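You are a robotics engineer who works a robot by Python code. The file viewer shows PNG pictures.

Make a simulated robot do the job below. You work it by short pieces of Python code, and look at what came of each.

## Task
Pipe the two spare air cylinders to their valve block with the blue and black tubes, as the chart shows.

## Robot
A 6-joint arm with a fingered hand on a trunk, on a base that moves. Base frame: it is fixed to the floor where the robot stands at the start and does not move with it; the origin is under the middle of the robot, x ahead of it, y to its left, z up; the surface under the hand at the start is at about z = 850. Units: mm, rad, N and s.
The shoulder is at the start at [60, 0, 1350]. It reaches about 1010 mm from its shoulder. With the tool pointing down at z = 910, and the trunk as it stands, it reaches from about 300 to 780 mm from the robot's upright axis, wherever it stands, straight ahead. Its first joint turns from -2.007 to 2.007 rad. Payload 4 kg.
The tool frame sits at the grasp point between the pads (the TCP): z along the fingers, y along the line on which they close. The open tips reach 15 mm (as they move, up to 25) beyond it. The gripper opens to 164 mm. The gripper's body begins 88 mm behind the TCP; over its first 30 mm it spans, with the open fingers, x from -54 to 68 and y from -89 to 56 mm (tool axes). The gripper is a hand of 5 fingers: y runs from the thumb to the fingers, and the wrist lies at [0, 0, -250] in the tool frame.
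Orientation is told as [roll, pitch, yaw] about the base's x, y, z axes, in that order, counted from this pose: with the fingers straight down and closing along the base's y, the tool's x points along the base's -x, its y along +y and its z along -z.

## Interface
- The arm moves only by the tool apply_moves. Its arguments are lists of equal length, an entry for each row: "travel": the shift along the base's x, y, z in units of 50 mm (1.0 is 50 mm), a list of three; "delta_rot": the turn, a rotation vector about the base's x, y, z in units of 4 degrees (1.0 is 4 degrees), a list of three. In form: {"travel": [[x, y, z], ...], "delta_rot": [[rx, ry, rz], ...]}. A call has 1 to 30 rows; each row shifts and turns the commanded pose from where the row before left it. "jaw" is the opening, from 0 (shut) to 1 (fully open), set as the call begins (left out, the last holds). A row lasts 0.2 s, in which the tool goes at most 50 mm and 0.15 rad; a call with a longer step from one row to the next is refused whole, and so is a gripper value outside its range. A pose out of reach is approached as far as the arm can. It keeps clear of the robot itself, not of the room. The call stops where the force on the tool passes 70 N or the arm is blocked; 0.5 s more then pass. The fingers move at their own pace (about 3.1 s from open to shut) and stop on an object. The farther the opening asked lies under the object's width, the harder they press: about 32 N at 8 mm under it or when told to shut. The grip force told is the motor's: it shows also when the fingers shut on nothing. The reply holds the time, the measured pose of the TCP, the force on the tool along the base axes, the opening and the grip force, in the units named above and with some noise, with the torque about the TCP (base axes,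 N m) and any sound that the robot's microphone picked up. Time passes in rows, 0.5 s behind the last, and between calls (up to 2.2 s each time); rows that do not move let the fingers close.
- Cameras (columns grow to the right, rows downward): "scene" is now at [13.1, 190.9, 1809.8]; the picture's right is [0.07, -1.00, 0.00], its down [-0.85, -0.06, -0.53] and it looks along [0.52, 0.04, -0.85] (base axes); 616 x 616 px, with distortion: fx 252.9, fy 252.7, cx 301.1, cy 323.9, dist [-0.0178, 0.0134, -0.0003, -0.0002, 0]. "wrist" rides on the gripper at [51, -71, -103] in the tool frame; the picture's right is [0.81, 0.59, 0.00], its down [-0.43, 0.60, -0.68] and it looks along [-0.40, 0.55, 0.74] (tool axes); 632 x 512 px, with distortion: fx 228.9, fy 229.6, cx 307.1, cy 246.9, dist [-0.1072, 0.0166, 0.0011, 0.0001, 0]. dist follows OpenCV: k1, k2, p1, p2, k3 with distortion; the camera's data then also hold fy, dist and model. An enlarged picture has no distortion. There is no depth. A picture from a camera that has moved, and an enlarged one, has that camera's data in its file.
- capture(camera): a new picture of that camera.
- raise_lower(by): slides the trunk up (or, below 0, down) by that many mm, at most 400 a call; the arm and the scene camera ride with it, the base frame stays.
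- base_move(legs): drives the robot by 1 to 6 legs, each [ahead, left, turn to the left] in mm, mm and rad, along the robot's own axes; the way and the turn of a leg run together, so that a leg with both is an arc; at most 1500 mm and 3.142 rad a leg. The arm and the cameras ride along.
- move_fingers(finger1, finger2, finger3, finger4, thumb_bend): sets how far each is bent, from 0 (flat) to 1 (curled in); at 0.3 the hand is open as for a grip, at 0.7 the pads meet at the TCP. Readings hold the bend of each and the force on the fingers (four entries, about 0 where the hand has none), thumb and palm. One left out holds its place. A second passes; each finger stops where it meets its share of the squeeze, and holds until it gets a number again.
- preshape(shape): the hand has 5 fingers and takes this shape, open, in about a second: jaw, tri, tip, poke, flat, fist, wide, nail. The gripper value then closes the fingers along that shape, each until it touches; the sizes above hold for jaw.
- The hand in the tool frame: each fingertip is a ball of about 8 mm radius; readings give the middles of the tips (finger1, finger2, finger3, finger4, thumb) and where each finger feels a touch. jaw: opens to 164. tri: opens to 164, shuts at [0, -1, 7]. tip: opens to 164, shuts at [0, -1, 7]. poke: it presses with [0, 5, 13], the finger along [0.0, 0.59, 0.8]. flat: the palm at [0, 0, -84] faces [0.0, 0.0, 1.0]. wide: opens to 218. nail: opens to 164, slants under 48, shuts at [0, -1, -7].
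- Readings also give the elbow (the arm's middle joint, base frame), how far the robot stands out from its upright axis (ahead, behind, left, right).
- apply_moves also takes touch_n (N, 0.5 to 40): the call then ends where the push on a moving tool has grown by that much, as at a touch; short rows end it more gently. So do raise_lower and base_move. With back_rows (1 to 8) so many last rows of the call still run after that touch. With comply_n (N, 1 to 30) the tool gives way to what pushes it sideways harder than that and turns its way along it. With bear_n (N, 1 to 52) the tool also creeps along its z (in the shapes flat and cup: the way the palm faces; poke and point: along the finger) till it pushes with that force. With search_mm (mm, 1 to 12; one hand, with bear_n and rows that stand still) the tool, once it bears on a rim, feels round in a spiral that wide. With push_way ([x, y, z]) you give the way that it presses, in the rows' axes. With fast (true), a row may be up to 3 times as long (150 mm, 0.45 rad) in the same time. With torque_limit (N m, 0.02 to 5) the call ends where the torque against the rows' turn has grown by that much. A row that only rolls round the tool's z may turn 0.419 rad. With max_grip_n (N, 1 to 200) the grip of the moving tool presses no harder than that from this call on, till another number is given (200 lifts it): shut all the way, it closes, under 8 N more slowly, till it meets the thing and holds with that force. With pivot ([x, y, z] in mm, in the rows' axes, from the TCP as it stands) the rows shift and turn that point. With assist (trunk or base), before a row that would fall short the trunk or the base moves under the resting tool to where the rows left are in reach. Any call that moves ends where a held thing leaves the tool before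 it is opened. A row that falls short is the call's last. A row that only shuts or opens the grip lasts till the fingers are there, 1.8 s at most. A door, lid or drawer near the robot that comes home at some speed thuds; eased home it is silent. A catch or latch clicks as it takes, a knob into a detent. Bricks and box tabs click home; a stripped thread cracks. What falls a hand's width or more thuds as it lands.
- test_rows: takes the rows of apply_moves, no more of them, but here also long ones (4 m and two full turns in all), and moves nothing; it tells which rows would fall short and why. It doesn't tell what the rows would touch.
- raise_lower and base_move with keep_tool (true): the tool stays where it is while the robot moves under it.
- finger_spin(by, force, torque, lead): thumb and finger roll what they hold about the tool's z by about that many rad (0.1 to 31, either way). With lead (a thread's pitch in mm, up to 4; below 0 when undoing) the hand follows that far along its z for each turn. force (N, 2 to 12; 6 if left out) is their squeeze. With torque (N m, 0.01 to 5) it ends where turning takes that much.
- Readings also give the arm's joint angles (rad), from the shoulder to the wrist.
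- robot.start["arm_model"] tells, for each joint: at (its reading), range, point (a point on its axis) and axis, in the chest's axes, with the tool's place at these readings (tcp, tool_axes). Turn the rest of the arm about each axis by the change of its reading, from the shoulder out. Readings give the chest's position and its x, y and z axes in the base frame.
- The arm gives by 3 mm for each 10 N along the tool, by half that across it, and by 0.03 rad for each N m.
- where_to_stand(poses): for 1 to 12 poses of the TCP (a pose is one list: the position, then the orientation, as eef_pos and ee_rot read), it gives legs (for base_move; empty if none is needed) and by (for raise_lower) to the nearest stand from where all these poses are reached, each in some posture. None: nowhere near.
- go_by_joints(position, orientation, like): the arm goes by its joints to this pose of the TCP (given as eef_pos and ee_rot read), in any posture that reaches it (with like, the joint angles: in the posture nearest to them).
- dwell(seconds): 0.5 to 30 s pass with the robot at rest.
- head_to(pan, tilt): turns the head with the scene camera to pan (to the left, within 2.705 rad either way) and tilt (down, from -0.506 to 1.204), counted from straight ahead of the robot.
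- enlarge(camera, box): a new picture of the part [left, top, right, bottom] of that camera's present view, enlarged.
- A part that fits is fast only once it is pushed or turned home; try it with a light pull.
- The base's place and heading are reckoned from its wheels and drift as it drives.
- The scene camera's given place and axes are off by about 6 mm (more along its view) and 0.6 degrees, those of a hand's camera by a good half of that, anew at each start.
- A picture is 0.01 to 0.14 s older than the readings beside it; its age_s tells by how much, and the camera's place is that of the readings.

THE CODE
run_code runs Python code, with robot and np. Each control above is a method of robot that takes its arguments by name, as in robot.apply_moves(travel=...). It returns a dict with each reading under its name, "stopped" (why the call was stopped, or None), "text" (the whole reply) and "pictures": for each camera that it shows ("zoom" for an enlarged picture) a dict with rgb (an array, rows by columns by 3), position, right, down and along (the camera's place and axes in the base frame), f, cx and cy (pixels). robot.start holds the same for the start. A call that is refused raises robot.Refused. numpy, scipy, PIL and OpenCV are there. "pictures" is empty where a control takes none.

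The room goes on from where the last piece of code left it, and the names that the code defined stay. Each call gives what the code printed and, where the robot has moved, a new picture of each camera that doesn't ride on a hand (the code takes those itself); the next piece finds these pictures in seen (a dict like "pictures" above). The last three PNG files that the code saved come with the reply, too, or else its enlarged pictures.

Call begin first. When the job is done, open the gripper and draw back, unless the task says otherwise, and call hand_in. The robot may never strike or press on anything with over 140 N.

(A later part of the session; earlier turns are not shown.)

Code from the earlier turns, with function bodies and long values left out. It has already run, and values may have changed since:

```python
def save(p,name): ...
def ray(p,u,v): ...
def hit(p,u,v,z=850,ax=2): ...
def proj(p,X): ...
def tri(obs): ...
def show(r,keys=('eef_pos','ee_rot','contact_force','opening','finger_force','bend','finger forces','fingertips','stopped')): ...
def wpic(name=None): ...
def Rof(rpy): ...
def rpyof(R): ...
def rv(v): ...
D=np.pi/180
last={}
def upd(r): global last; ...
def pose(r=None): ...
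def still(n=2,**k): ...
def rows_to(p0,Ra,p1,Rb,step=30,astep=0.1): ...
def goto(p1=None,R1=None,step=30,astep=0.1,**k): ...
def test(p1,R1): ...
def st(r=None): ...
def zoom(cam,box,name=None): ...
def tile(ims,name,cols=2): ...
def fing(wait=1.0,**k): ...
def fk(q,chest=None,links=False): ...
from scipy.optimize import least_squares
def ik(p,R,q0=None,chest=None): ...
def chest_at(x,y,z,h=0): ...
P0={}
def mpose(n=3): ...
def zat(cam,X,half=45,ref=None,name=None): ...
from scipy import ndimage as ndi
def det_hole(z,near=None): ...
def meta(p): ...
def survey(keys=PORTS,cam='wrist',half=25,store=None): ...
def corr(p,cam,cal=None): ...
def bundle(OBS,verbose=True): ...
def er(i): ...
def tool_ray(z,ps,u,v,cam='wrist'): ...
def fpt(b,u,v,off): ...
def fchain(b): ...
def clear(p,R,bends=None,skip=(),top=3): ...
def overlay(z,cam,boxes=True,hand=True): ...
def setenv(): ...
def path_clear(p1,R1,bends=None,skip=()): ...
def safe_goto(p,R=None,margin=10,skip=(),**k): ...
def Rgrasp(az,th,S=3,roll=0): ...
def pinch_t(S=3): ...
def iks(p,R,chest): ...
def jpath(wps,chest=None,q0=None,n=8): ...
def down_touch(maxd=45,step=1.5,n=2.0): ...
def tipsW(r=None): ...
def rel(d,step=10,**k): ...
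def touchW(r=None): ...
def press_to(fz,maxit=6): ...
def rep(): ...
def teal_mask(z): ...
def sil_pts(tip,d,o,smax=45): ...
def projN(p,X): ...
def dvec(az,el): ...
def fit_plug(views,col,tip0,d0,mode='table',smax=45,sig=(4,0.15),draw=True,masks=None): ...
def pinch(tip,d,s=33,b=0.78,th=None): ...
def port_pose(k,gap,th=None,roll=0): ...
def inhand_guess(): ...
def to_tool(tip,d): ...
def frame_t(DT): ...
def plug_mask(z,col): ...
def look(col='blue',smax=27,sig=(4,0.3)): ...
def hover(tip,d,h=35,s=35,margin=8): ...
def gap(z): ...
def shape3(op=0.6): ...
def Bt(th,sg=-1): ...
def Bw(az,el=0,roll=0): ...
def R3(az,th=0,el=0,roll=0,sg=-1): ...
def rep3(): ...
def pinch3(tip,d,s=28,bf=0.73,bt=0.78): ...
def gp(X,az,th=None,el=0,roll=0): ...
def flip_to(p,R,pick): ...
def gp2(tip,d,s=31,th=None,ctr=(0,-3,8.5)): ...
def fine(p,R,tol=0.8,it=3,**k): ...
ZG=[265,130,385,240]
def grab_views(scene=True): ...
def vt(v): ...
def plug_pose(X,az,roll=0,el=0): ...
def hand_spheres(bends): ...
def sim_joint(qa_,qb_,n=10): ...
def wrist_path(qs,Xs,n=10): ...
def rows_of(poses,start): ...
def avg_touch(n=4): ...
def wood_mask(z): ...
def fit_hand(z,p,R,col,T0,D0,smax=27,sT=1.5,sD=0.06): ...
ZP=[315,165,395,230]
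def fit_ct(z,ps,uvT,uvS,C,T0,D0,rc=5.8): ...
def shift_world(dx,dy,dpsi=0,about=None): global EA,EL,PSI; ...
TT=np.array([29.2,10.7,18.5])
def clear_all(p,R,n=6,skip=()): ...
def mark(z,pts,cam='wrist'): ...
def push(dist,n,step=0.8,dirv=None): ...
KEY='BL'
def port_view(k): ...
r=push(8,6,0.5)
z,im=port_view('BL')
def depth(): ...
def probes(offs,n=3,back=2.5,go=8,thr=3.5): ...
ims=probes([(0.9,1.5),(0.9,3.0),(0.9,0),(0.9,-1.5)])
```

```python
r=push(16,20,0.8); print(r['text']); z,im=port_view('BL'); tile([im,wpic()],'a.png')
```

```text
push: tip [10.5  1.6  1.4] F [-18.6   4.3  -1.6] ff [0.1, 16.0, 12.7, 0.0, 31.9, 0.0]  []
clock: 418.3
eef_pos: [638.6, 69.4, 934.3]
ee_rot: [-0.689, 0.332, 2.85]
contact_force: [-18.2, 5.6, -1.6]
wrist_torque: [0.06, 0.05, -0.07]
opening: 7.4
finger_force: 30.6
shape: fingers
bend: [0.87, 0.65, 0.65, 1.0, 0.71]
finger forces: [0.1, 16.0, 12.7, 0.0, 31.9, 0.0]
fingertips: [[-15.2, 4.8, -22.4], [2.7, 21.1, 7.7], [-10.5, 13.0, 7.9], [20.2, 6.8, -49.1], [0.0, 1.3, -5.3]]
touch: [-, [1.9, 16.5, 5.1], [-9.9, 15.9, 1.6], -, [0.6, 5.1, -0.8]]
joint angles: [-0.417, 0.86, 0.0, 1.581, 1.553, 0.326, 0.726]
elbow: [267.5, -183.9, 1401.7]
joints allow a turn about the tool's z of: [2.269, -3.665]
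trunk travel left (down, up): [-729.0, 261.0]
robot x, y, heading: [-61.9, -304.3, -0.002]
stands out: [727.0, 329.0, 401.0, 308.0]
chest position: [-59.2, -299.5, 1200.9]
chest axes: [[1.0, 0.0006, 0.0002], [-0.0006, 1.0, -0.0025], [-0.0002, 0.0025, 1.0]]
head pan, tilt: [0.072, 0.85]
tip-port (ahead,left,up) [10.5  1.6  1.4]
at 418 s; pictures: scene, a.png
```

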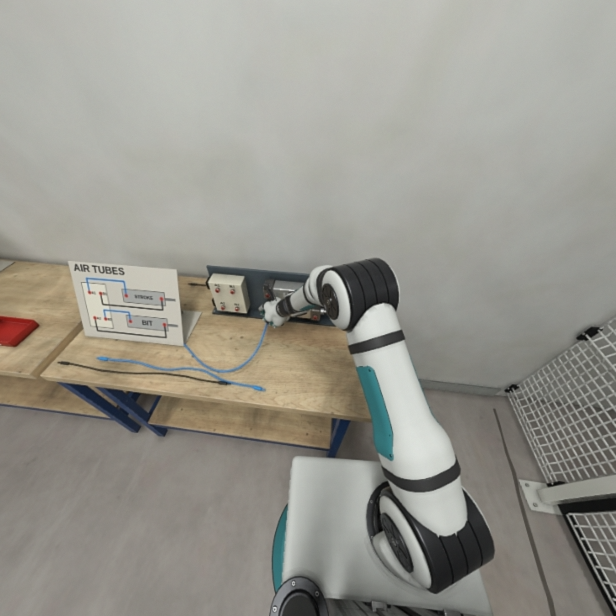

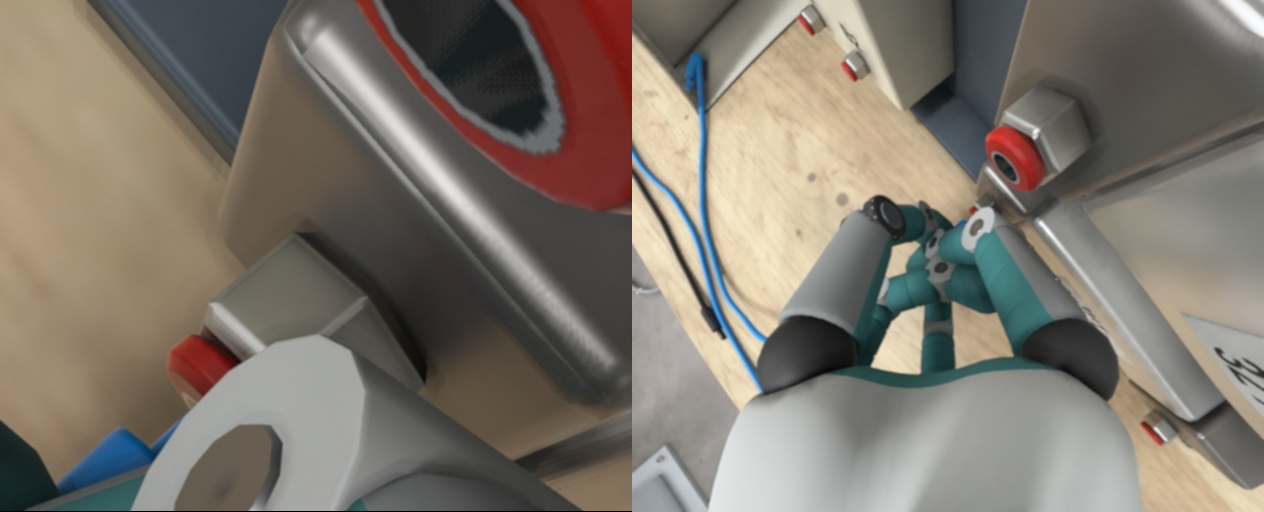

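```python
r=upd(robot.apply_moves(travel=[list(EL*1.5/50),[0,0,0],[0,0,0]],delta_rot=[[0,0,0]]*3)); print(r['mean force'],depth())
r=push(8,12,0.8); print(r['text']); z,im=port_view('BL'); tile([im,zoom('wrist',[290,170,360,250])],'a.png')
```

```text
[-18.96, 4.8, 0.45] 12.468260118807244
push: tip [17.2  5.4  0.4] F [-25.1   7.2   0.2] ff [0.1, 16.8, 12.7, 0.0, 35.1, 0.1]  []
clock: 421.3
eef_pos: [645.5, 72.6, 933.4]
ee_rot: [-0.689, 0.331, 2.852]
contact_force: [-24.5, 9.0, 0.2]
wrist_torque: [0.0, 0.02, -0.14]
opening: 6.9
finger_force: 32.3
shape: fingers
bend: [0.87, 0.66, 0.66, 1.0, 0.72]
finger forces: [0.1, 16.8, 12.7, 0.0, 35.1, 0.1]
fingertips: [[-14.6, 4.6, -21.8], [-1.4, 20.3, 5.2], [-12.6, 11.3, 7.6], [20.2, 6.8, -49.1], [0.1, 1.9, -6.0]]
touch: [-, [0.7, 16.8, 2.6], [-14.3, 14.5, -1.9], -, [2.5, 6.6, -1.7]]
joint angles: [-0.414, 0.876, 0.0, 1.553, 1.508, 0.33, 0.77]
elbow: [272.1, -184.1, 1397.5]
joints allow a turn about the tool's z of: [2.269, -3.84]
trunk travel left (down, up): [-729.0, 261.0]
robot x, y, heading: [-61.9, -304.3, -0.002]
stands out: [733.0, 329.0, 403.0, 308.0]
chest position: [-60.1, -299.3, 1199.7]
chest axes: [[1.0, 0.0007, 0.001], [-0.0007, 1.0, -0.0028], [-0.001, 0.0028, 1.0]]
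head pan, tilt: [0.072, 0.85]
tip-port (ahead,left,up) [17.2  5.4  0.4]
at 421 s; pictures: scene, a.png
```

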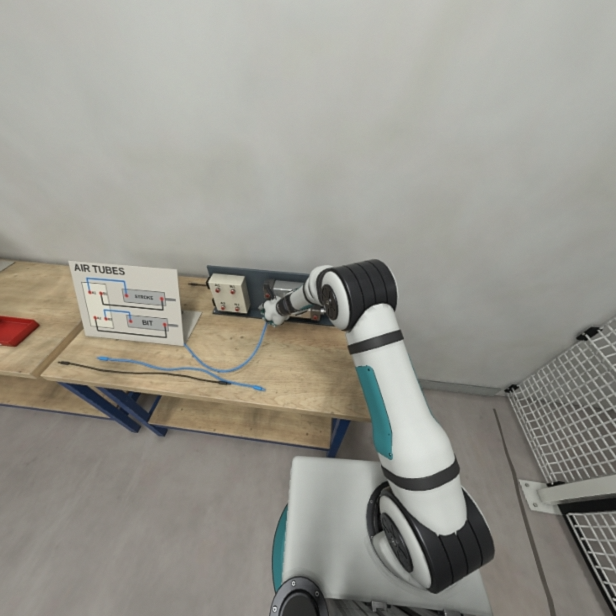

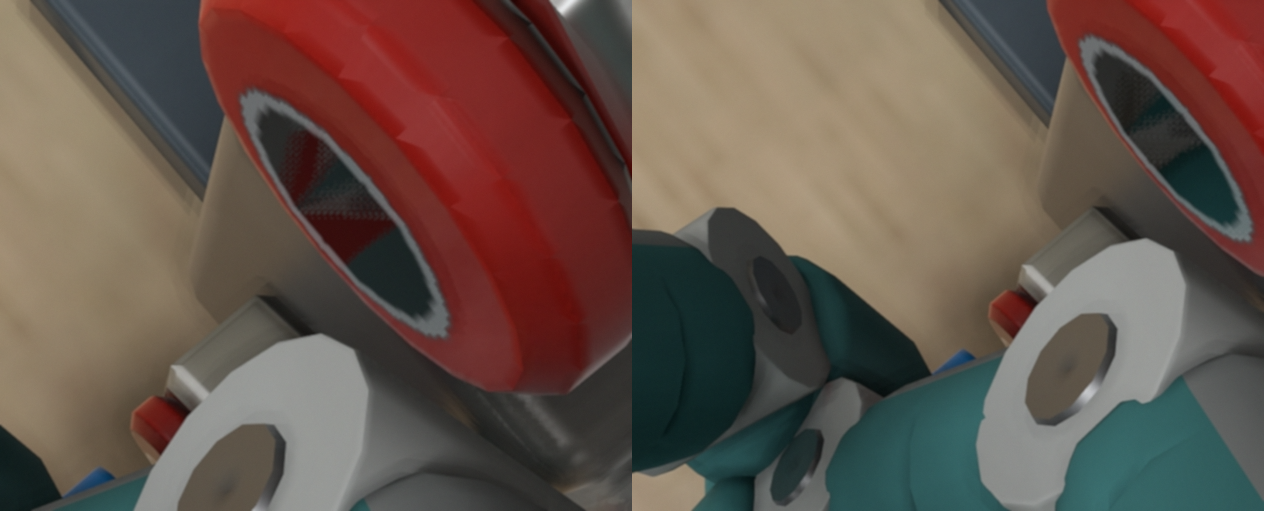

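```python
BP=lambda: np.array([EA,EL,[0,0,1.]])
def F(wait=0.5):
    r=upd(robot.dwell(seconds=wait)); return BP()@np.array(r['mean force'])
def relax(it=5,tol=1.0,target=(0,0,0),gain=(0.45,0.35,0.35)):
    for i in range(it):
        f=F()-target; print('F',f+target,'depth %.1f'%depth())
        if np.abs(f).max()<tol: break
        rel(BP().T@np.clip(f*gain,-7,7),3)
relax(6); rep3(); z,im=port_view('BL'); tile([im,zat('scene',P0['BL']-EA*30,25)],'a.png')
```

```text
F [-25.6   6.6   1.3] depth 17.5
F [-9.2  3.3 -1.3] depth 19.0
F [-0.5  2.3 -1.9] depth 17.3
F [ 1.1  0.8 -3.1] depth 17.2
F [-0.6  0.2 -0.4] depth 16.9
 z 931.8 F [-0.61, 0.26, -0.38] bend [0.87, 0.65, 0.66, 1.0, 0.72] ff [0.0, 15.9, 13.6, 0.0, 29.0, 0.0] tips [[-0.6, 21.3, 6.4], [-11.5, 11.9, 7.9], [-0.2, 1.2, -6.4]] touch [[0.6, 17.9, 3.9], [-12.0, 16.2, -0.9], [1.2, 6.7, -2.4]]
tip-port (ahead,left,up) [16.9  5.  -0.8]
at 426 s; pictures: scene, a.png
```

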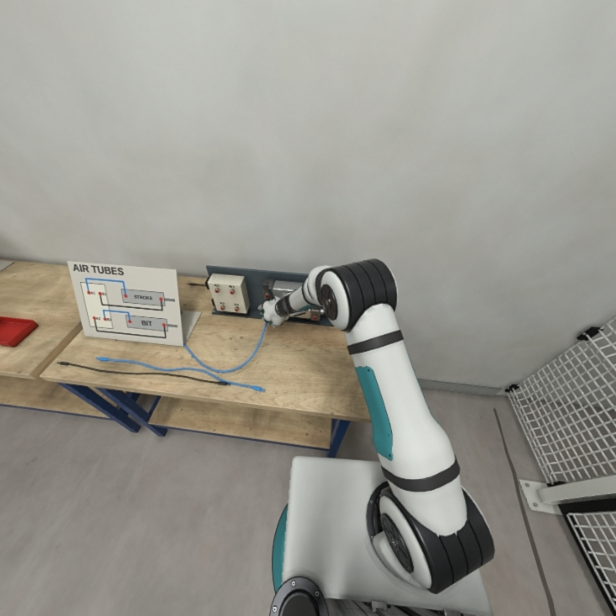

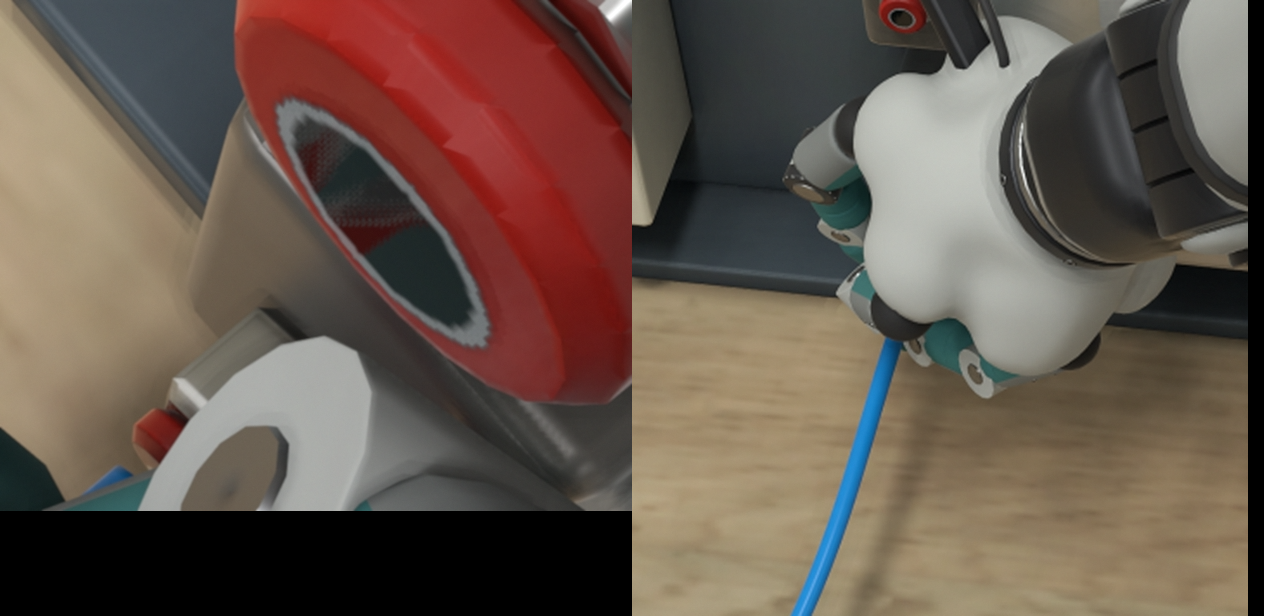

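```python
KNOWN=('clock','eef_pos','ee_rot','contact_force','mean force','wrist_torque','opening','finger_force','shape','bend','finger forces','fingertips','touch','joint angles','elbow','joints allow','trunk travel','robot x','stands out','chest','head pan','stopped in row')
def upd(r):
    global last
    last=r
    ex=[l for l in r.get('text','').split('\n') if l.strip() and not l.startswith(KNOWN)]
    if ex: print('   >>',ex)
    return r
ZQ=[305,195,355,235]; ims=[zoom('wrist',ZQ)]
for i in range(3):
    push(7 if i<2 else 3,12,0.8); print(F(1.0),depth()); ims.append(zoom('wrist',ZQ))
    if F()[0]<-22: break
rep3(); tile(ims,'a.png')
```

```text
>> ['heard: snap']
push: tip [18.3  5.4 -1.2] F [-4.7 -0.2  0.4] ff [0.0, 16.3, 13.6, 0.0, 29.7, 0.1] stopped in row 9: the force on the tool  ['heard: snap']
[-3.5 -0.1  0.6] 18.224706622432628
push: tip [19.1  5.9 -1.9] F [-13.9   1.7  -0.4] ff [0.1, 17.6, 14.4, 0.1, 35.1, 0.0]  []
[-14.1   1.9  -0.1] 19.16203559886192
push: tip [22.   7.  -1.5] F [-19.6   3.3   0.3] ff [0.0, 17.0, 14.5, 0.0, 36.5, 0.0]  []
[-19.7   2.5  -0.1] 22.203347097709614
 z 931.2 F [-19.8, 4.79, 0.14] bend [0.87, 0.66, 0.66, 1.0, 0.77] ff [0.1, 17.5, 14.6, 0.0, 37.3, 0.0] tips [[-2.7, 20.0, 6.5], [-11.0, 10.6, 6.9], [-0.2, 3.0, -5.8]] touch [[-0.3, 17.8, 2.3], [-14.1, 15.6, -2.9], [0.3, 6.3, -5.8]]
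at 436 s; pictures: scene, a.png
```

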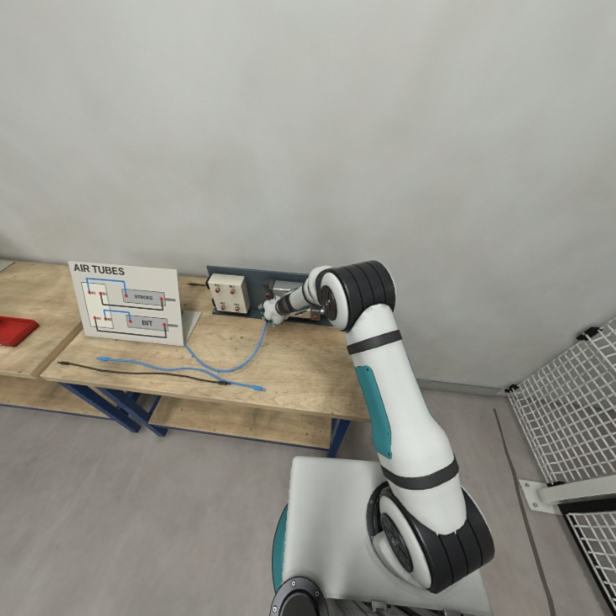

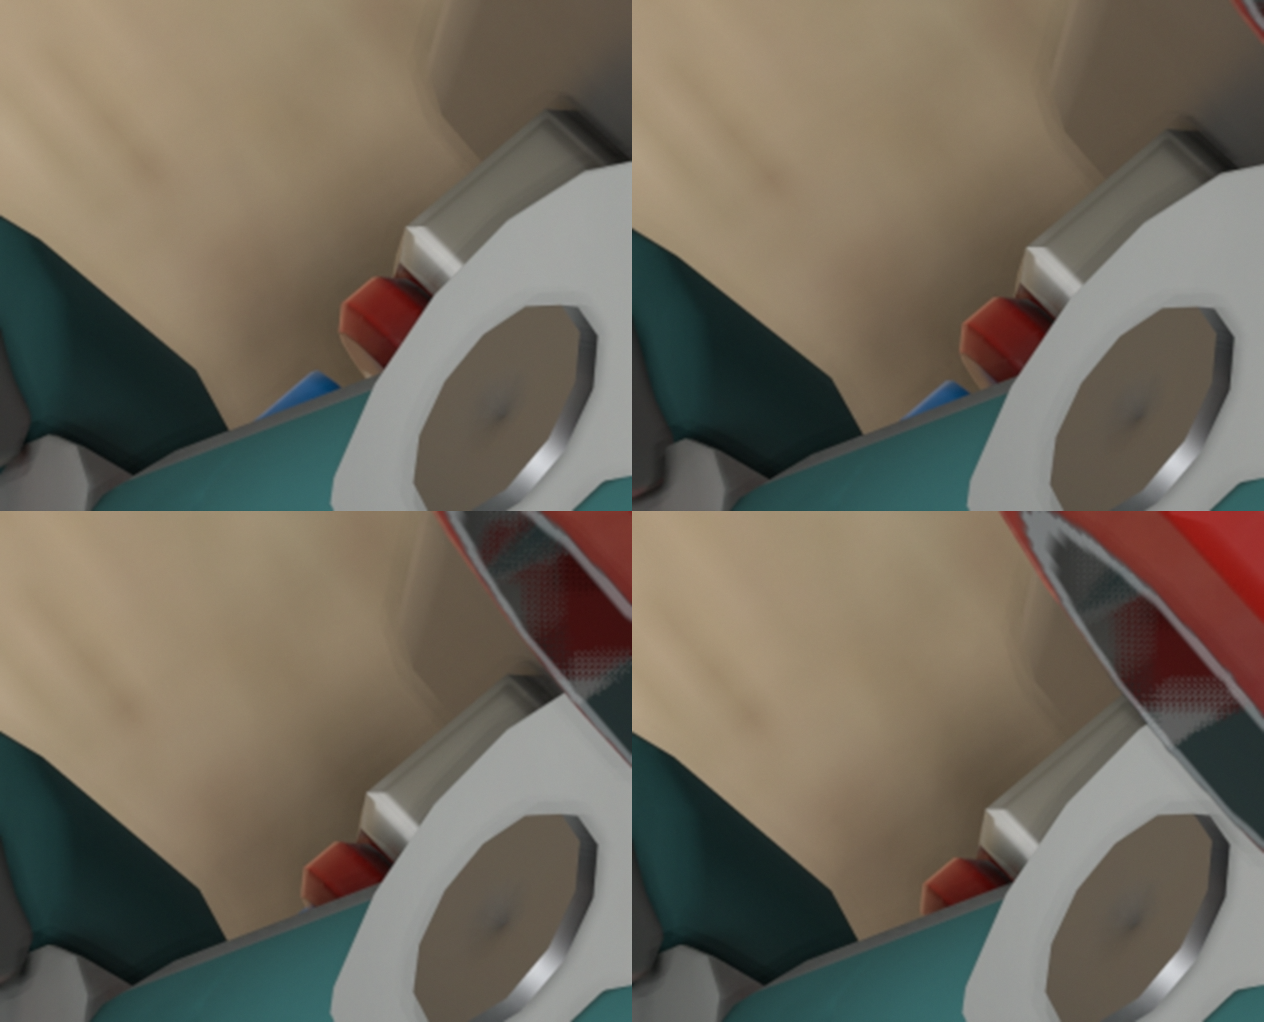

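```python
relax(4); d0_=depth()
relax(4,target=(6,0,0)); print('pulled',depth()-d0_,F()); ims=[zoom('wrist',ZQ)]
relax(3)
upd(robot.move_fingers(finger2=0.62,finger3=0.6,thumb_bend=0.6)); print(F(),last['finger forces'],last['bend'])
p,R=pose(); ims.append(zoom('wrist',ZG))
up=-R[:,2]; print(up,path_clear(p+up*50-EA*20,R)); rel(up*25-EA*8,5,touch_n=4); print(last['stopped'],last['finger forces']); rel(up*30-EA*20,8,touch_n=4)
ims.append(zat('wrist',P0['BL']-EA*15,40)); ims.append(zoom('scene',[150,260,330,410])); tile(ims,'a.png')
```

```text
F [-19.7   2.9  -0.4] depth 22.4
F [-5.9  3.4 -0.8] depth 21.6
F [-0.4  1.1 -1.4] depth 20.3
F [-0.2  0.8 -1.9] depth 20.2
F [ 1.4 -1.7 -0.3] depth 19.6
F [ 4.1 -0.9 -0.9] depth 19.2
F [ 6.6  0.4 -0.7] depth 19.4
pulled -0.675613694381429 [ 6.5 -0.2 -1.5]
F [ 6.7 -0.2 -0.9] depth 19.2
F [ 0.4 -0.3  0.9] depth 19.9
[ 1.5 -1.5 -3. ] [0.1, 3.4, 0.1, 0.1, 0.0, 0.1] [0.87, 0.6, 0.6, 1.0, 0.6]
[-0.4 -0.5  0.7] (-5.9, 'fitBL', 'f2.2', np.float64(0.12))
None [0.0, 0.4, 0.1, 0.0, 0.0, 0.0]
at 450 s; pictures: scene, a.png
```

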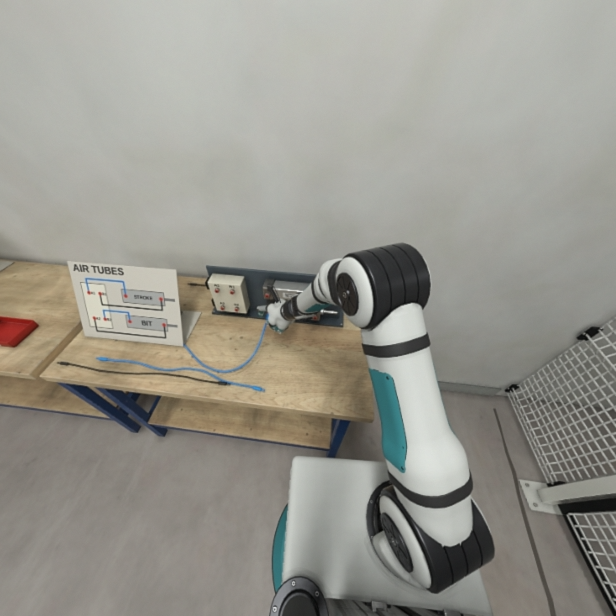

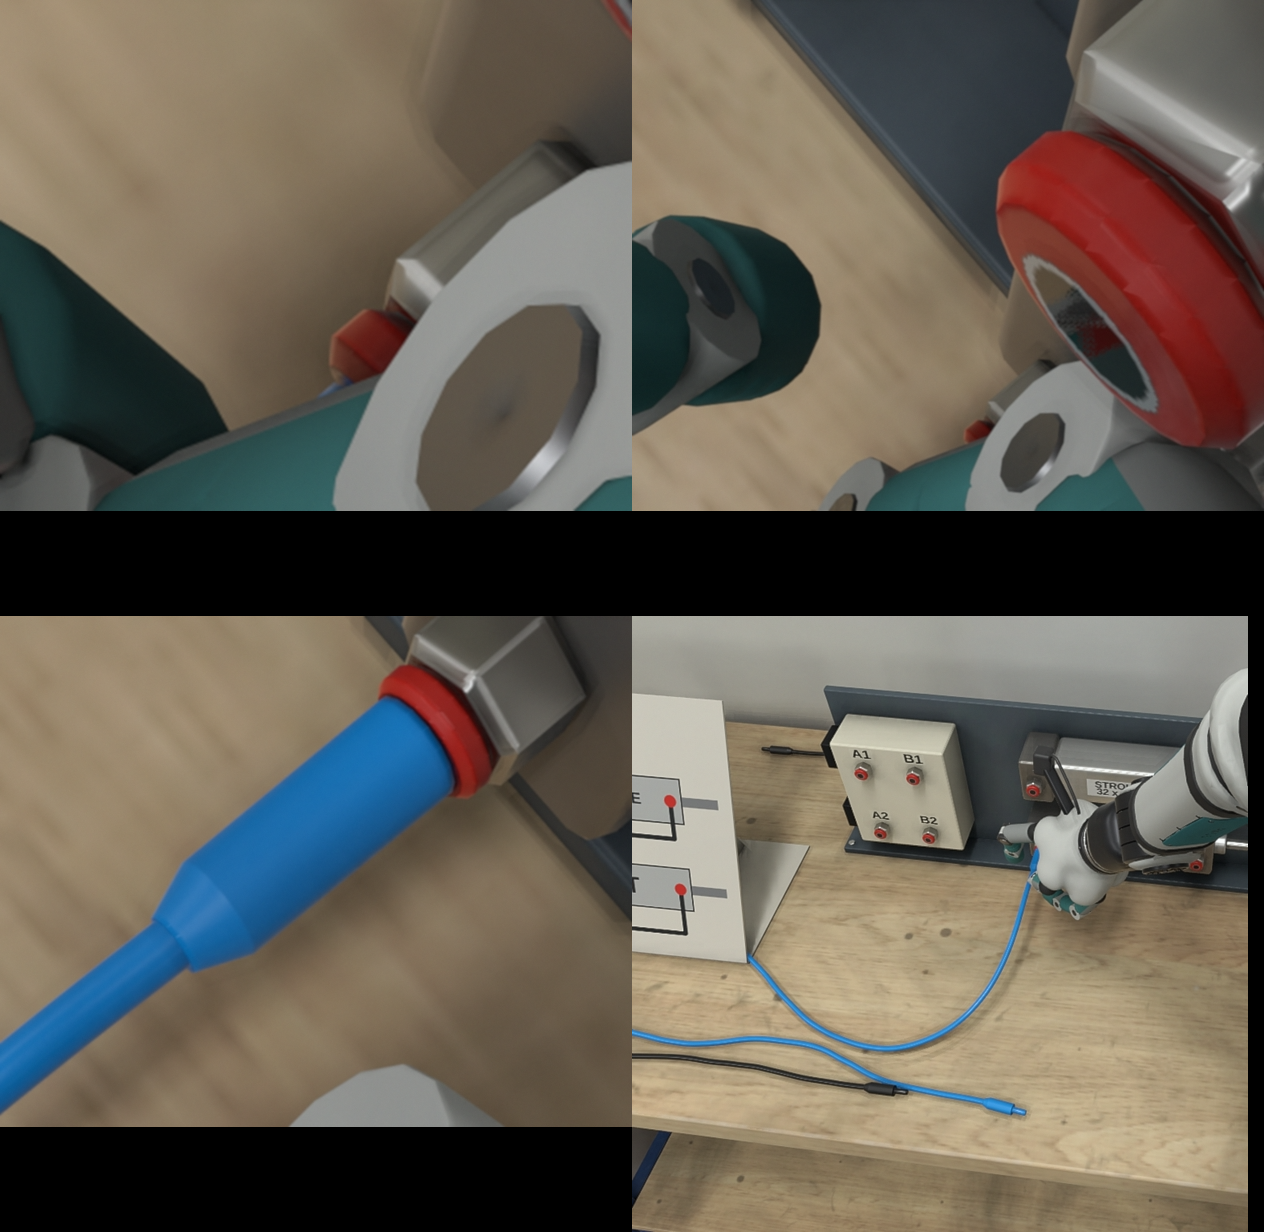

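```python
zs=zoom('scene',[150,260,330,410]); c=corr(zs,'scene')
m=plug_mask(zs,'blue')
for v in (345,360,380,400,420):
    xs=np.nonzero(ndi.binary_dilation(m,iterations=1)[v,100:250])[0]
    print(v,xs[:12]+100, hit(c,100+xs[:6].mean(),v,853) if len(xs) else None)
for uv in ((120,343),(150,383),(180,408),(215,425),(255,432)): print(uv,hit(c,*uv,853))
print('chart corner',hit(c,114,346,850),hit(c,177,231,850))
safe_goto(pose()[0]+[-60,40,50],step=20); st()
p1,R1=np.array([480,280,960.]),R3(55*D,sg=1); jpath([(p1,R1)]); save(zs,'a.png')
```

```text
345 [116 117 118 119 120 121 122 123 124 125] [528.6 389.9 853. ]
360 [130 131 132 133 134 135 136 137 138] [508.9 366.  853. ]
380 [146 147 148 149 150 151 152 153 154 155] [483.3 338.1 853. ]
400 [166 167 168 169 170 171 172 173 174 175 176] [458.9 306.8 853. ]
420 [104 105 106 107 108 109 110 111 112 113 114 115] [429.1 365.6 853. ]
(120, 343) [531.5 389.2 853. ]
(150, 383) [479.4 335.  853. ]
(180, 408) [449.6 290.7 853. ]
(215, 425) [431.2 245.8 853. ]
(255, 432) [425.7 200.2 853. ]
chart corner [528.9 396.5 850. ] [716.4 383.5 850. ]
pos [536.5, 86.6, 1019.9] rot [-0.693, 0.342, 2.845] F [0.6, -0.6, -0.1] op 30.2 g 0.0 ff [0.1, 0.0, 0.0, 0.0, 0.0, 0.1] q [-0.539, 0.515, 0.0, 1.932, 1.71, 0.243, 0.658] 
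[-0.88, 1.3, 0.49, 0.0, 1.36, 1.49] err 0 min|q5| 0.27 maxjump 0.56
at 452 s; pictures: scene, a.png
```

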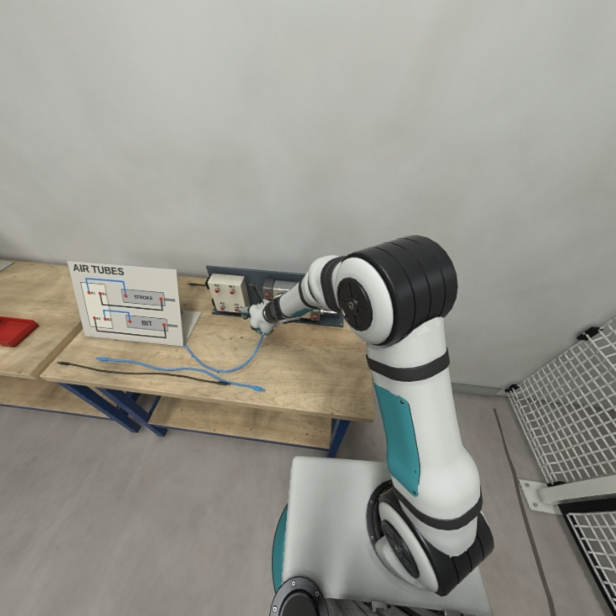

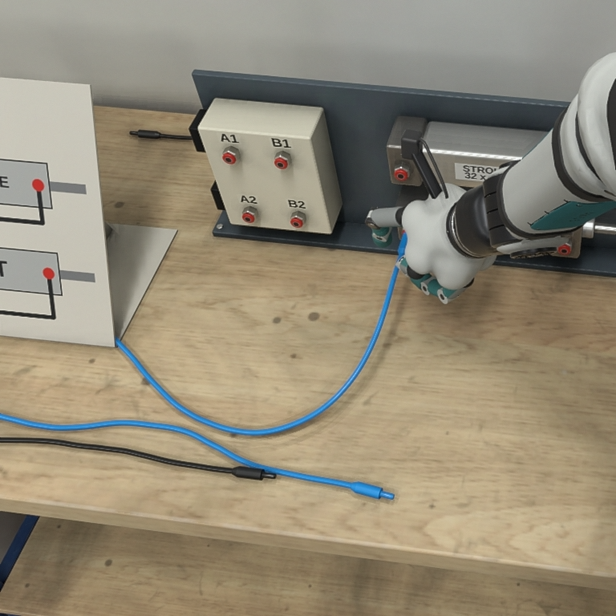

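```python
p1,R1=np.array([480,60,1020.]),R3(40*D,sg=1); jpath([(p1,R1)])
safe_goto(p1,R1); st()
r=upd(robot.base_move(legs=[[0,400,0]],keep_tool=True)); st()
safe_goto([470,280,980],R3(50*D,sg=1)); 
r=upd(robot.base_move(legs=[[0,300,0]],keep_tool=True)); st(); print(r['robot x, y, heading'])
upd(robot.head_to(pan=-0.35,tilt=0.85))
O=[]; print(survey(cam='scene',half=14,store=O))
for o in O: print(o['k'],hit(corr(o['p'],'scene'),*o['uv'],P0[o['k']][2])-P0[o['k']])
wpic('a.png');
```

```text
[-0.65, 0.64, 1.52, 0.0, 0.99, 1.52] err 0 min|q5| 0.28 maxjump 0.55
pos [480.3, 60.8, 1020.2] rot [-0.001, -0.003, -2.441] F [-0.1, -0.2, 0.8] op 30.2 g 0.0 ff [0.0, 0.0, 0.1, 0.0, 0.1, 0.0] q [-0.648, 0.63, 0.0, 1.524, 0.002, 0.988, 1.517] 
pos [479.6, 69.2, 1020.7] rot [-0.003, -0.002, -2.441] F [-0.4, 0.8, -0.7] op 30.2 g 0.0 ff [0.0, 0.0, 0.1, 0.0, 0.1, 0.0] q [0.079, 0.347, 0.0, 1.974, 0.002, 0.82, 0.792] 
pos [468.2, 287.1, 979.2] rot [0.001, 0.003, -2.264] F [0.0, -0.8, -0.1] op 30.2 g 0.0 ff [0.1, 0.0, 0.0, 0.1, 0.0, 0.0] q [0.262, 0.436, 0.0, 1.97, 0.003, 0.731, 0.433] 
[-64.0, 409.4, 0.005]
['A1', 'A2']
A1 [-3.3  4.2  0. ]
A2 [-2.9  6.   0. ]
at 473 s; pictures: scene, a.png
```

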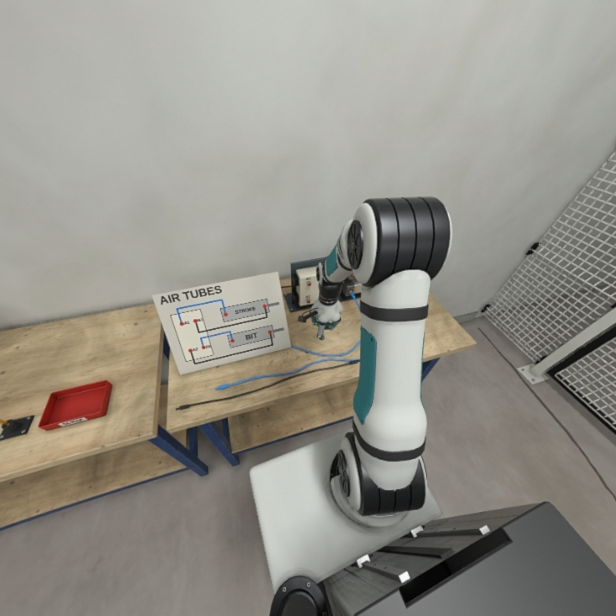

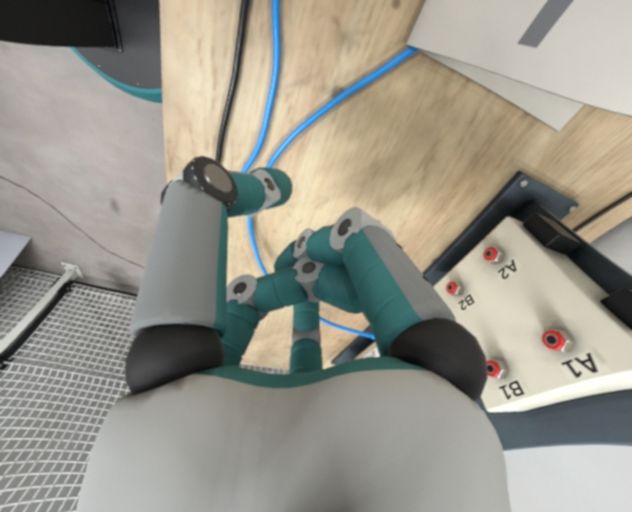

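```python
def reloc(O,apply=True):
    about=P0['BL'].copy()
    def f(x):
        r=[]
        for o in O:
            X=rv([0,0,x[2]])@(P0[o['k']]-about)+about+[x[0],x[1],x[3]]; p=corr(o['p'],o['cam'])
            r+=list((proj(p,X)-o['uv'])*((X-p['position'])@p['along'])/p['f']/(0.7 if o['cam']=='wrist' else 2.5))
        return np.r_[r,x[2]/0.004,x[3]/0.5,x[0]/20,x[1]/20]
    s=least_squares(f,np.zeros(4),loss='soft_l1',f_scale=2,x_scale=[1,1,.003,1]); print('reloc',s.x*[1,1,1000,1],'res',s.fun[:-4])
    if apply: shift_world(s.x[0],s.x[1],s.x[2],about)
O=[]; print(survey(store=O)); 
def tube_pts(z,col,cam='wrist',zt=853,near=None,rad=40):
    m=plug_mask(z,col); c=corr(z,cam); yy,xx=np.nonzero(m); sel=np.random.RandomState(0).permutation(len(xx))[:1500]
    X=np.array([hit(c,xx[i],yy[i],zt) for i in sel]); X=X[np.linalg.norm(X[:,:2]-near[:2],axis=1)<rad]
    mu=X.mean(0); d=np.linalg.svd(X-mu)[2][0]; return mu,d*np.sign(d[1]),len(X)
zt_=zoom('wrist',[280,30,430,160]); mu,dd,n=tube_pts(zt_,'blue',near=np.array([490,350]),rad=25); print(mu,np.arctan2(dd[1],dd[0])/D,n)
safe_goto([500,240,990],R3(40*D,sg=1)); still(2); print(survey(store=O)); reloc(O)
print(clear(np.r_[mu[:2],866],R3(np.arctan2(dd[1],dd[0]),sg=1),skip=('table',)))
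save(zt_,'a.png')
```

```text
['A1', 'A2', 'B2']
[489.7 351.4 853. ] 48.097478765685665 328
['B1', 'A2', 'B2']
reloc [-3.1  6.  -0.3  0. ] res [ 0.3 -1.2 -1.1  1.2 -1.1  0.7  1.  -0.1  0.3 -0.3  0.2 -0.5]
[(23.4, 'chart0', 'f1.0'), (27.5, 'chart1', 'f1.0'), (31.3, 'chart2', 'f1.0')]
at 475 s; pictures: scene, a.png
```

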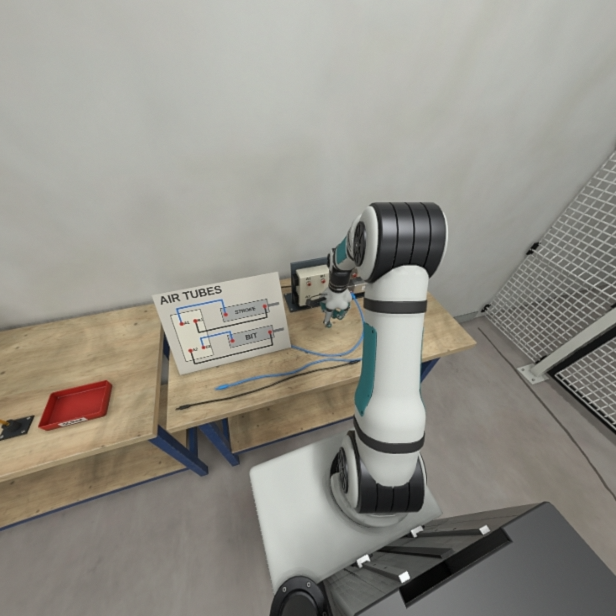

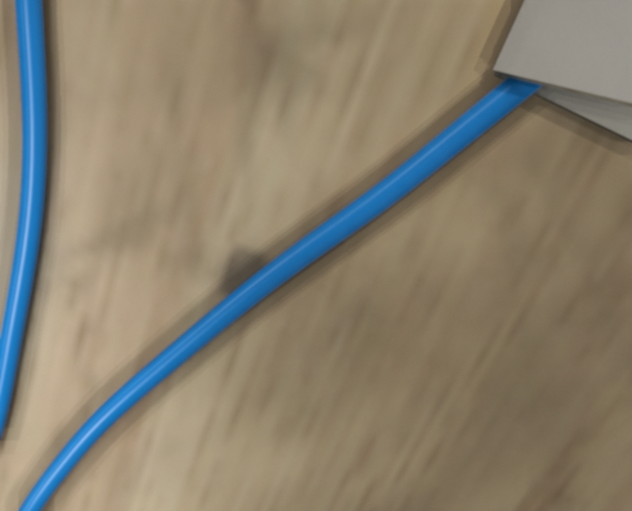

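```python
az=np.arctan2(dd[1],dd[0]); R1=R3(az,sg=1)
safe_goto(np.r_[mu[:2],900],R1); upd(robot.move_fingers(finger2=0.63,finger3=0.63,thumb_bend=0.645))
fine(np.r_[mu[:2],872],R1); down_touch(15,0.7,1.5); rel([0,0,0.6])
upd(robot.move_fingers(finger2=0.67,finger3=0.67,thumb_bend=0.68)); down_touch(3,0.35,1.2)
upd(robot.move_fingers(finger2=0.72,finger3=0.72,thumb_bend=0.73)); rep3()
rel([0,0,6],3); rep3(); z1=wpic()
goto([490,305,876],R3(48*D,sg=1),step=8); rep3(); z2=wpic()
tile([z1,z2],'a.png')
```

```text
z 867.2 F [0.49, -0.63, 1.17] bend [0.87, 0.7, 0.7, 1.0, 0.72] ff [0.0, 0.0, 0.1, 0.1, 0.0, 0.0] tips [[5.2, 6.3, 7.0], [-6.3, 6.5, 7.2], [0.2, -4.6, 4.6]] touch []
 z 871.3 F None bend [0.87, 0.7, 0.7, 1.0, 0.73] ff [0.0, 0.0, 0.0, 0.0, 0.0, 0.0] tips [[5.1, 5.8, 5.9], [-6.2, 6.5, 5.7], [0.5, -4.1, 3.7]] touch []
 z 875.7 F None bend [0.87, 0.7, 0.7, 1.0, 0.73] ff [0.0, 0.0, 0.0, 0.1, 0.0, 0.0] tips [[5.1, 5.8, 5.9], [-6.2, 6.5, 5.7], [0.5, -4.1, 3.7]] touch []
at 489 s; pictures: scene, a.png
```

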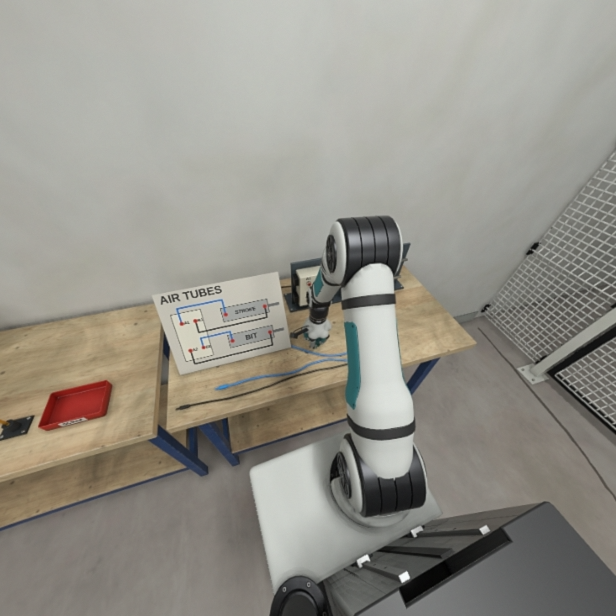

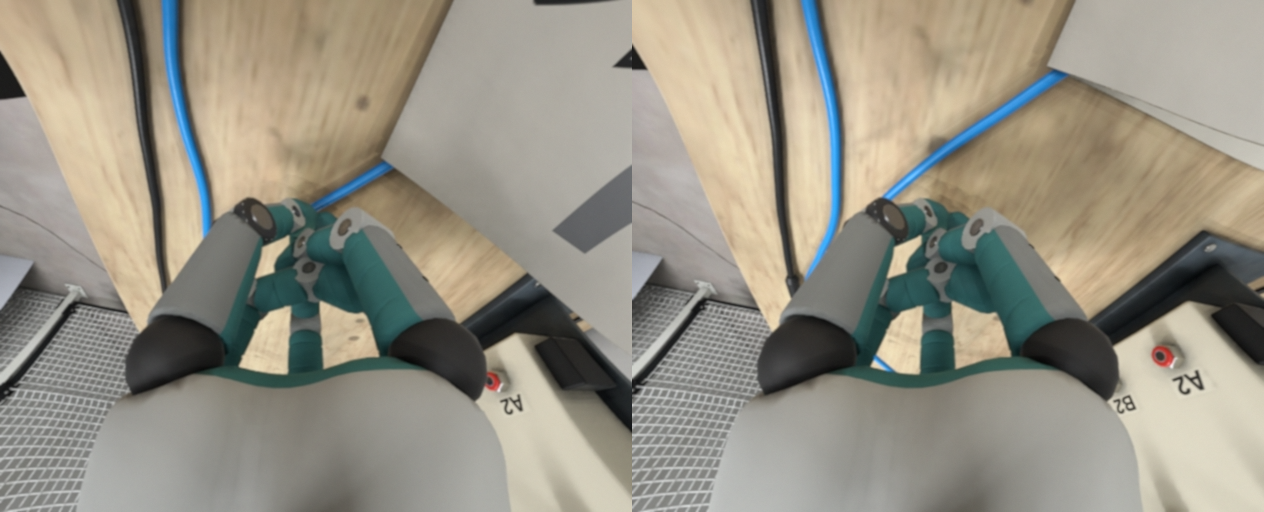

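```python
rel([0,0,35]); R1=R3(90*D,sg=1)
print(clear(np.array([484,392,867.]),R1,skip=('table',)))
safe_goto([484,392,905],R1); fine(np.array([484,392,871.]),R1); down_touch(10,0.7,1.5); rel([0,0,1.2]); z0=pose()[0][2]; print(z0)
ims=[]
for X in ([492,335],[500,290],[505,255]):
    goto(np.r_[X,z0],R1,step=5,touch_n=5); ims.append(wpic())
tile(ims,'a.png'); st()
```

```text
[(10.3, 'chart0', 'f2.0'), (14.8, 'chart1', 'f2.1'), (16.2, 'chart2', 'f2.1')]
865.9
pos [504.8, 255.0, 867.2] rot [0.001, 0.002, -1.571] F [-0.8, 0.1, 0.4] op 15.7 g 0.0 ff [0.0, 0.0, 0.0, 0.1, 0.0, 0.1] q [0.302, 0.754, 0.0, 1.794, 0.009, 0.593, -0.307]
at 505 s; pictures: scene, a.png
```

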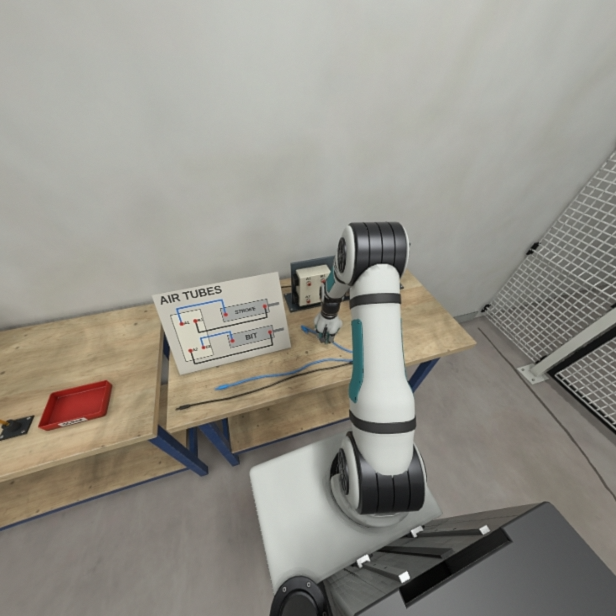

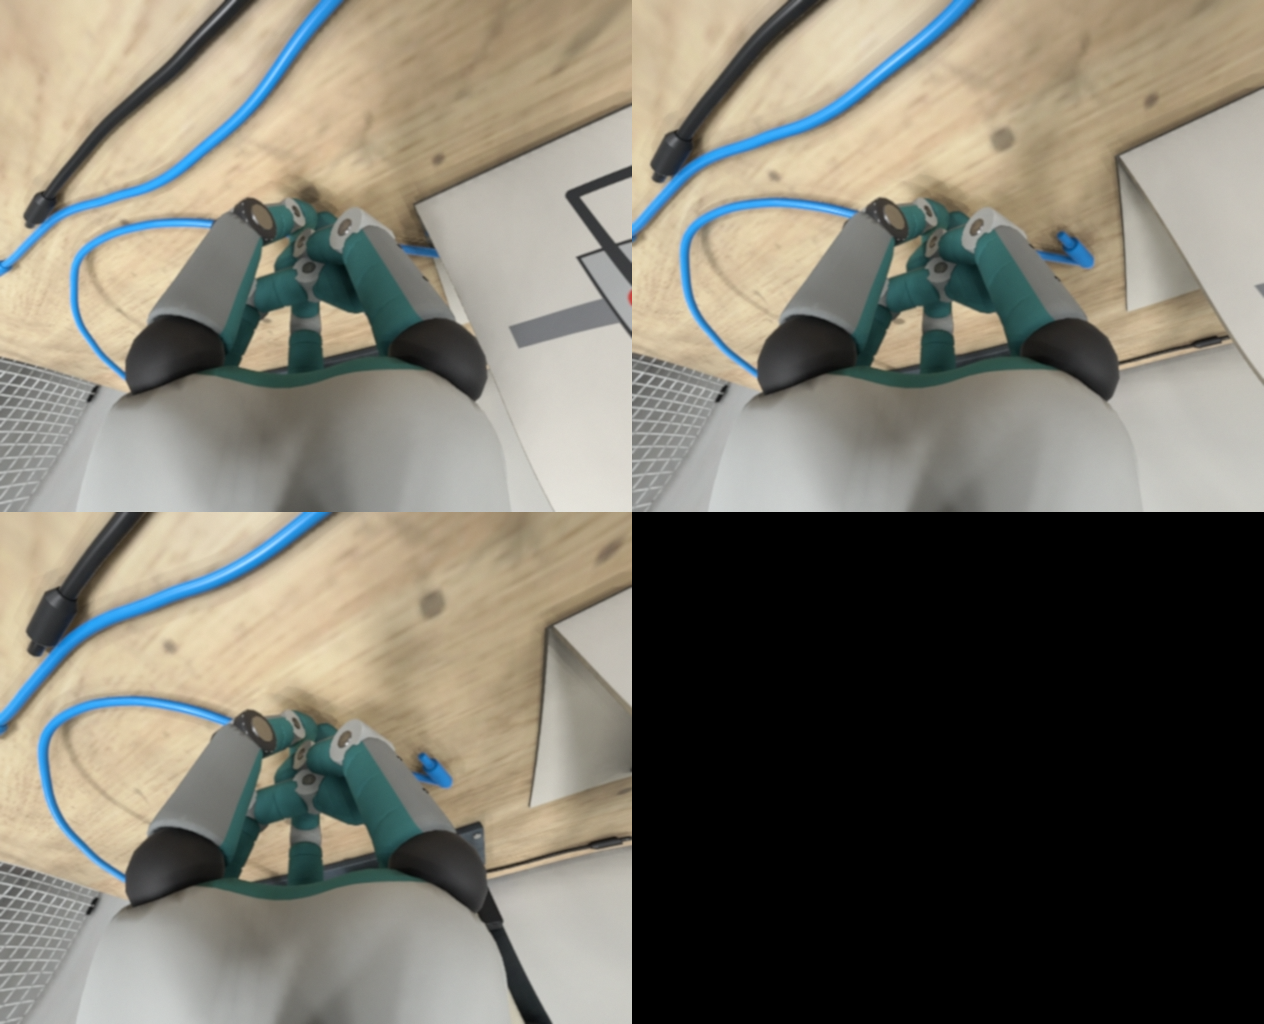

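```python
rel([-3,10,3],5); rel([0,0,60]); safe_goto([520,270,940],R3(60*D,sg=1))
w=wpic(); tile([w,zoom('scene',[270,270,380,380])],'a.png')
```

```text
at 510 s; pictures: scene, a.png
```

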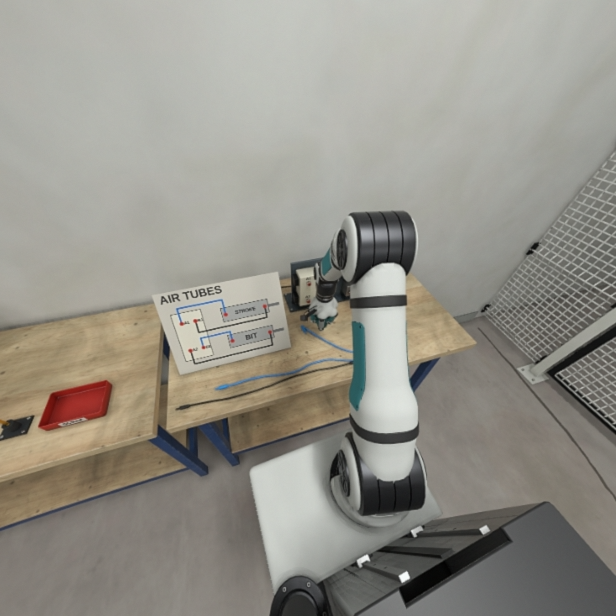

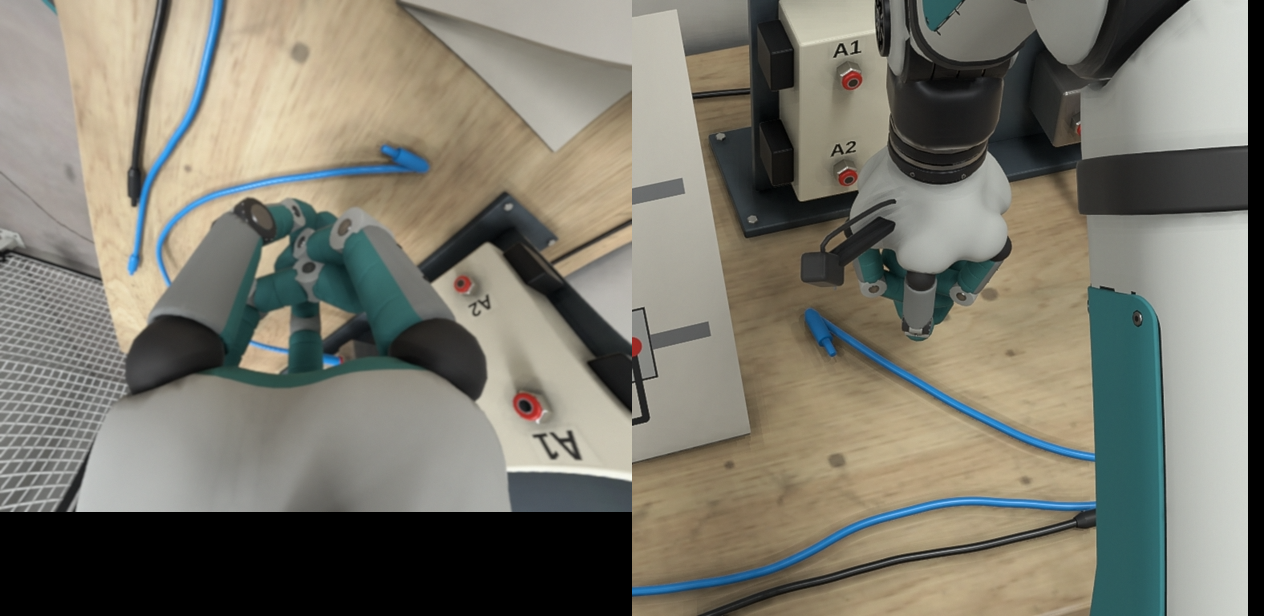

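```python
c=corr(w,'wrist'); t0=hit(c,382,148,856); b0=hit(c,428,168,856); d0=(t0-b0)/np.linalg.norm(t0-b0)
z1=zat('wrist',(t0+b0)/2,50); tip,d,ims=fit_plug([(z1,'wrist')],'blue',t0,d0,smax=36)
Q=tip-d*46; a0=np.arctan2(d[1],d[0])%(2*np.pi); print('Q',Q,a0/D,'tube',hit(c,350,171,853),hit(c,300,176,853))
lean=rv(np.array([-0.8,0.6,0])*-28*D); R1=lean@R3(60*D,sg=1); print(R1[:,2])
ARC=[(a0+16*D,62),(a0+12*D,50),(a0-5*D,42),(a0-30*D,38),(a0-55*D,38),(a0-80*D,38),(a0-100*D,38),(a0-115*D,38)]
for a,r_ in ARC:
    X=Q+r_*dvec(a,0); X[2]=861; print(X,clear(X-R1@[0,0,7],R1,top=3))
tile(ims,'a.png',1)
```

```text
plug tip [566.7 315.6 856. ] az -177.3 el 0.0 med res 0.04 n 57
Q [612.7 317.7 856. ] 182.69068791545556 tube [554.3 285.6 853. ] [516.4 263.  853. ]
[ 0.3  0.4 -0.9]
[554.  297.8 861. ] [(1.2, 'table', 'f3.2'), (76.4, 'chart0', 'f1.0'), (76.4, 'chart1', 'f1.0')]
[564.3 305.  861. ] [(1.2, 'table', 'f3.2'), (68.7, 'chart1', 'f1.0'), (68.7, 'chart2', 'f1.0')]
[570.7 319.4 861. ] [(1.2, 'table', 'f3.2'), (54.1, 'chart1', 'f1.0'), (54.1, 'chart2', 'f1.0')]
[578.9 335.1 861. ] [(1.2, 'table', 'f3.2'), (37.9, 'chart2', 'f1.0'), (37.9, 'chart3', 'f1.0')]
[589.5 347.8 861. ] [(1.2, 'table', 'f3.2'), (24.8, 'chart3', 'f1.0'), (25.3, 'chart2', 'f1.0')]
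[604.3 354.8 861. ] [(1.2, 'table', 'f3.2'), (14.6, 'chart0', 'cam'), (18.2, 'chart3', 'f1.0')]
[617.5 355.4 861. ] [(1.2, 'table', 'f3.2'), (2.3, 'chart0', 'cam'), (16.0, 'chart1', 'cam')]
[627.1 352.9 861. ] [(-5.5, 'chart0', 'cam'), (1.2, 'table', 'f3.2'), (7.9, 'chart1', 'cam')]
at 510 s; pictures: a.png
```

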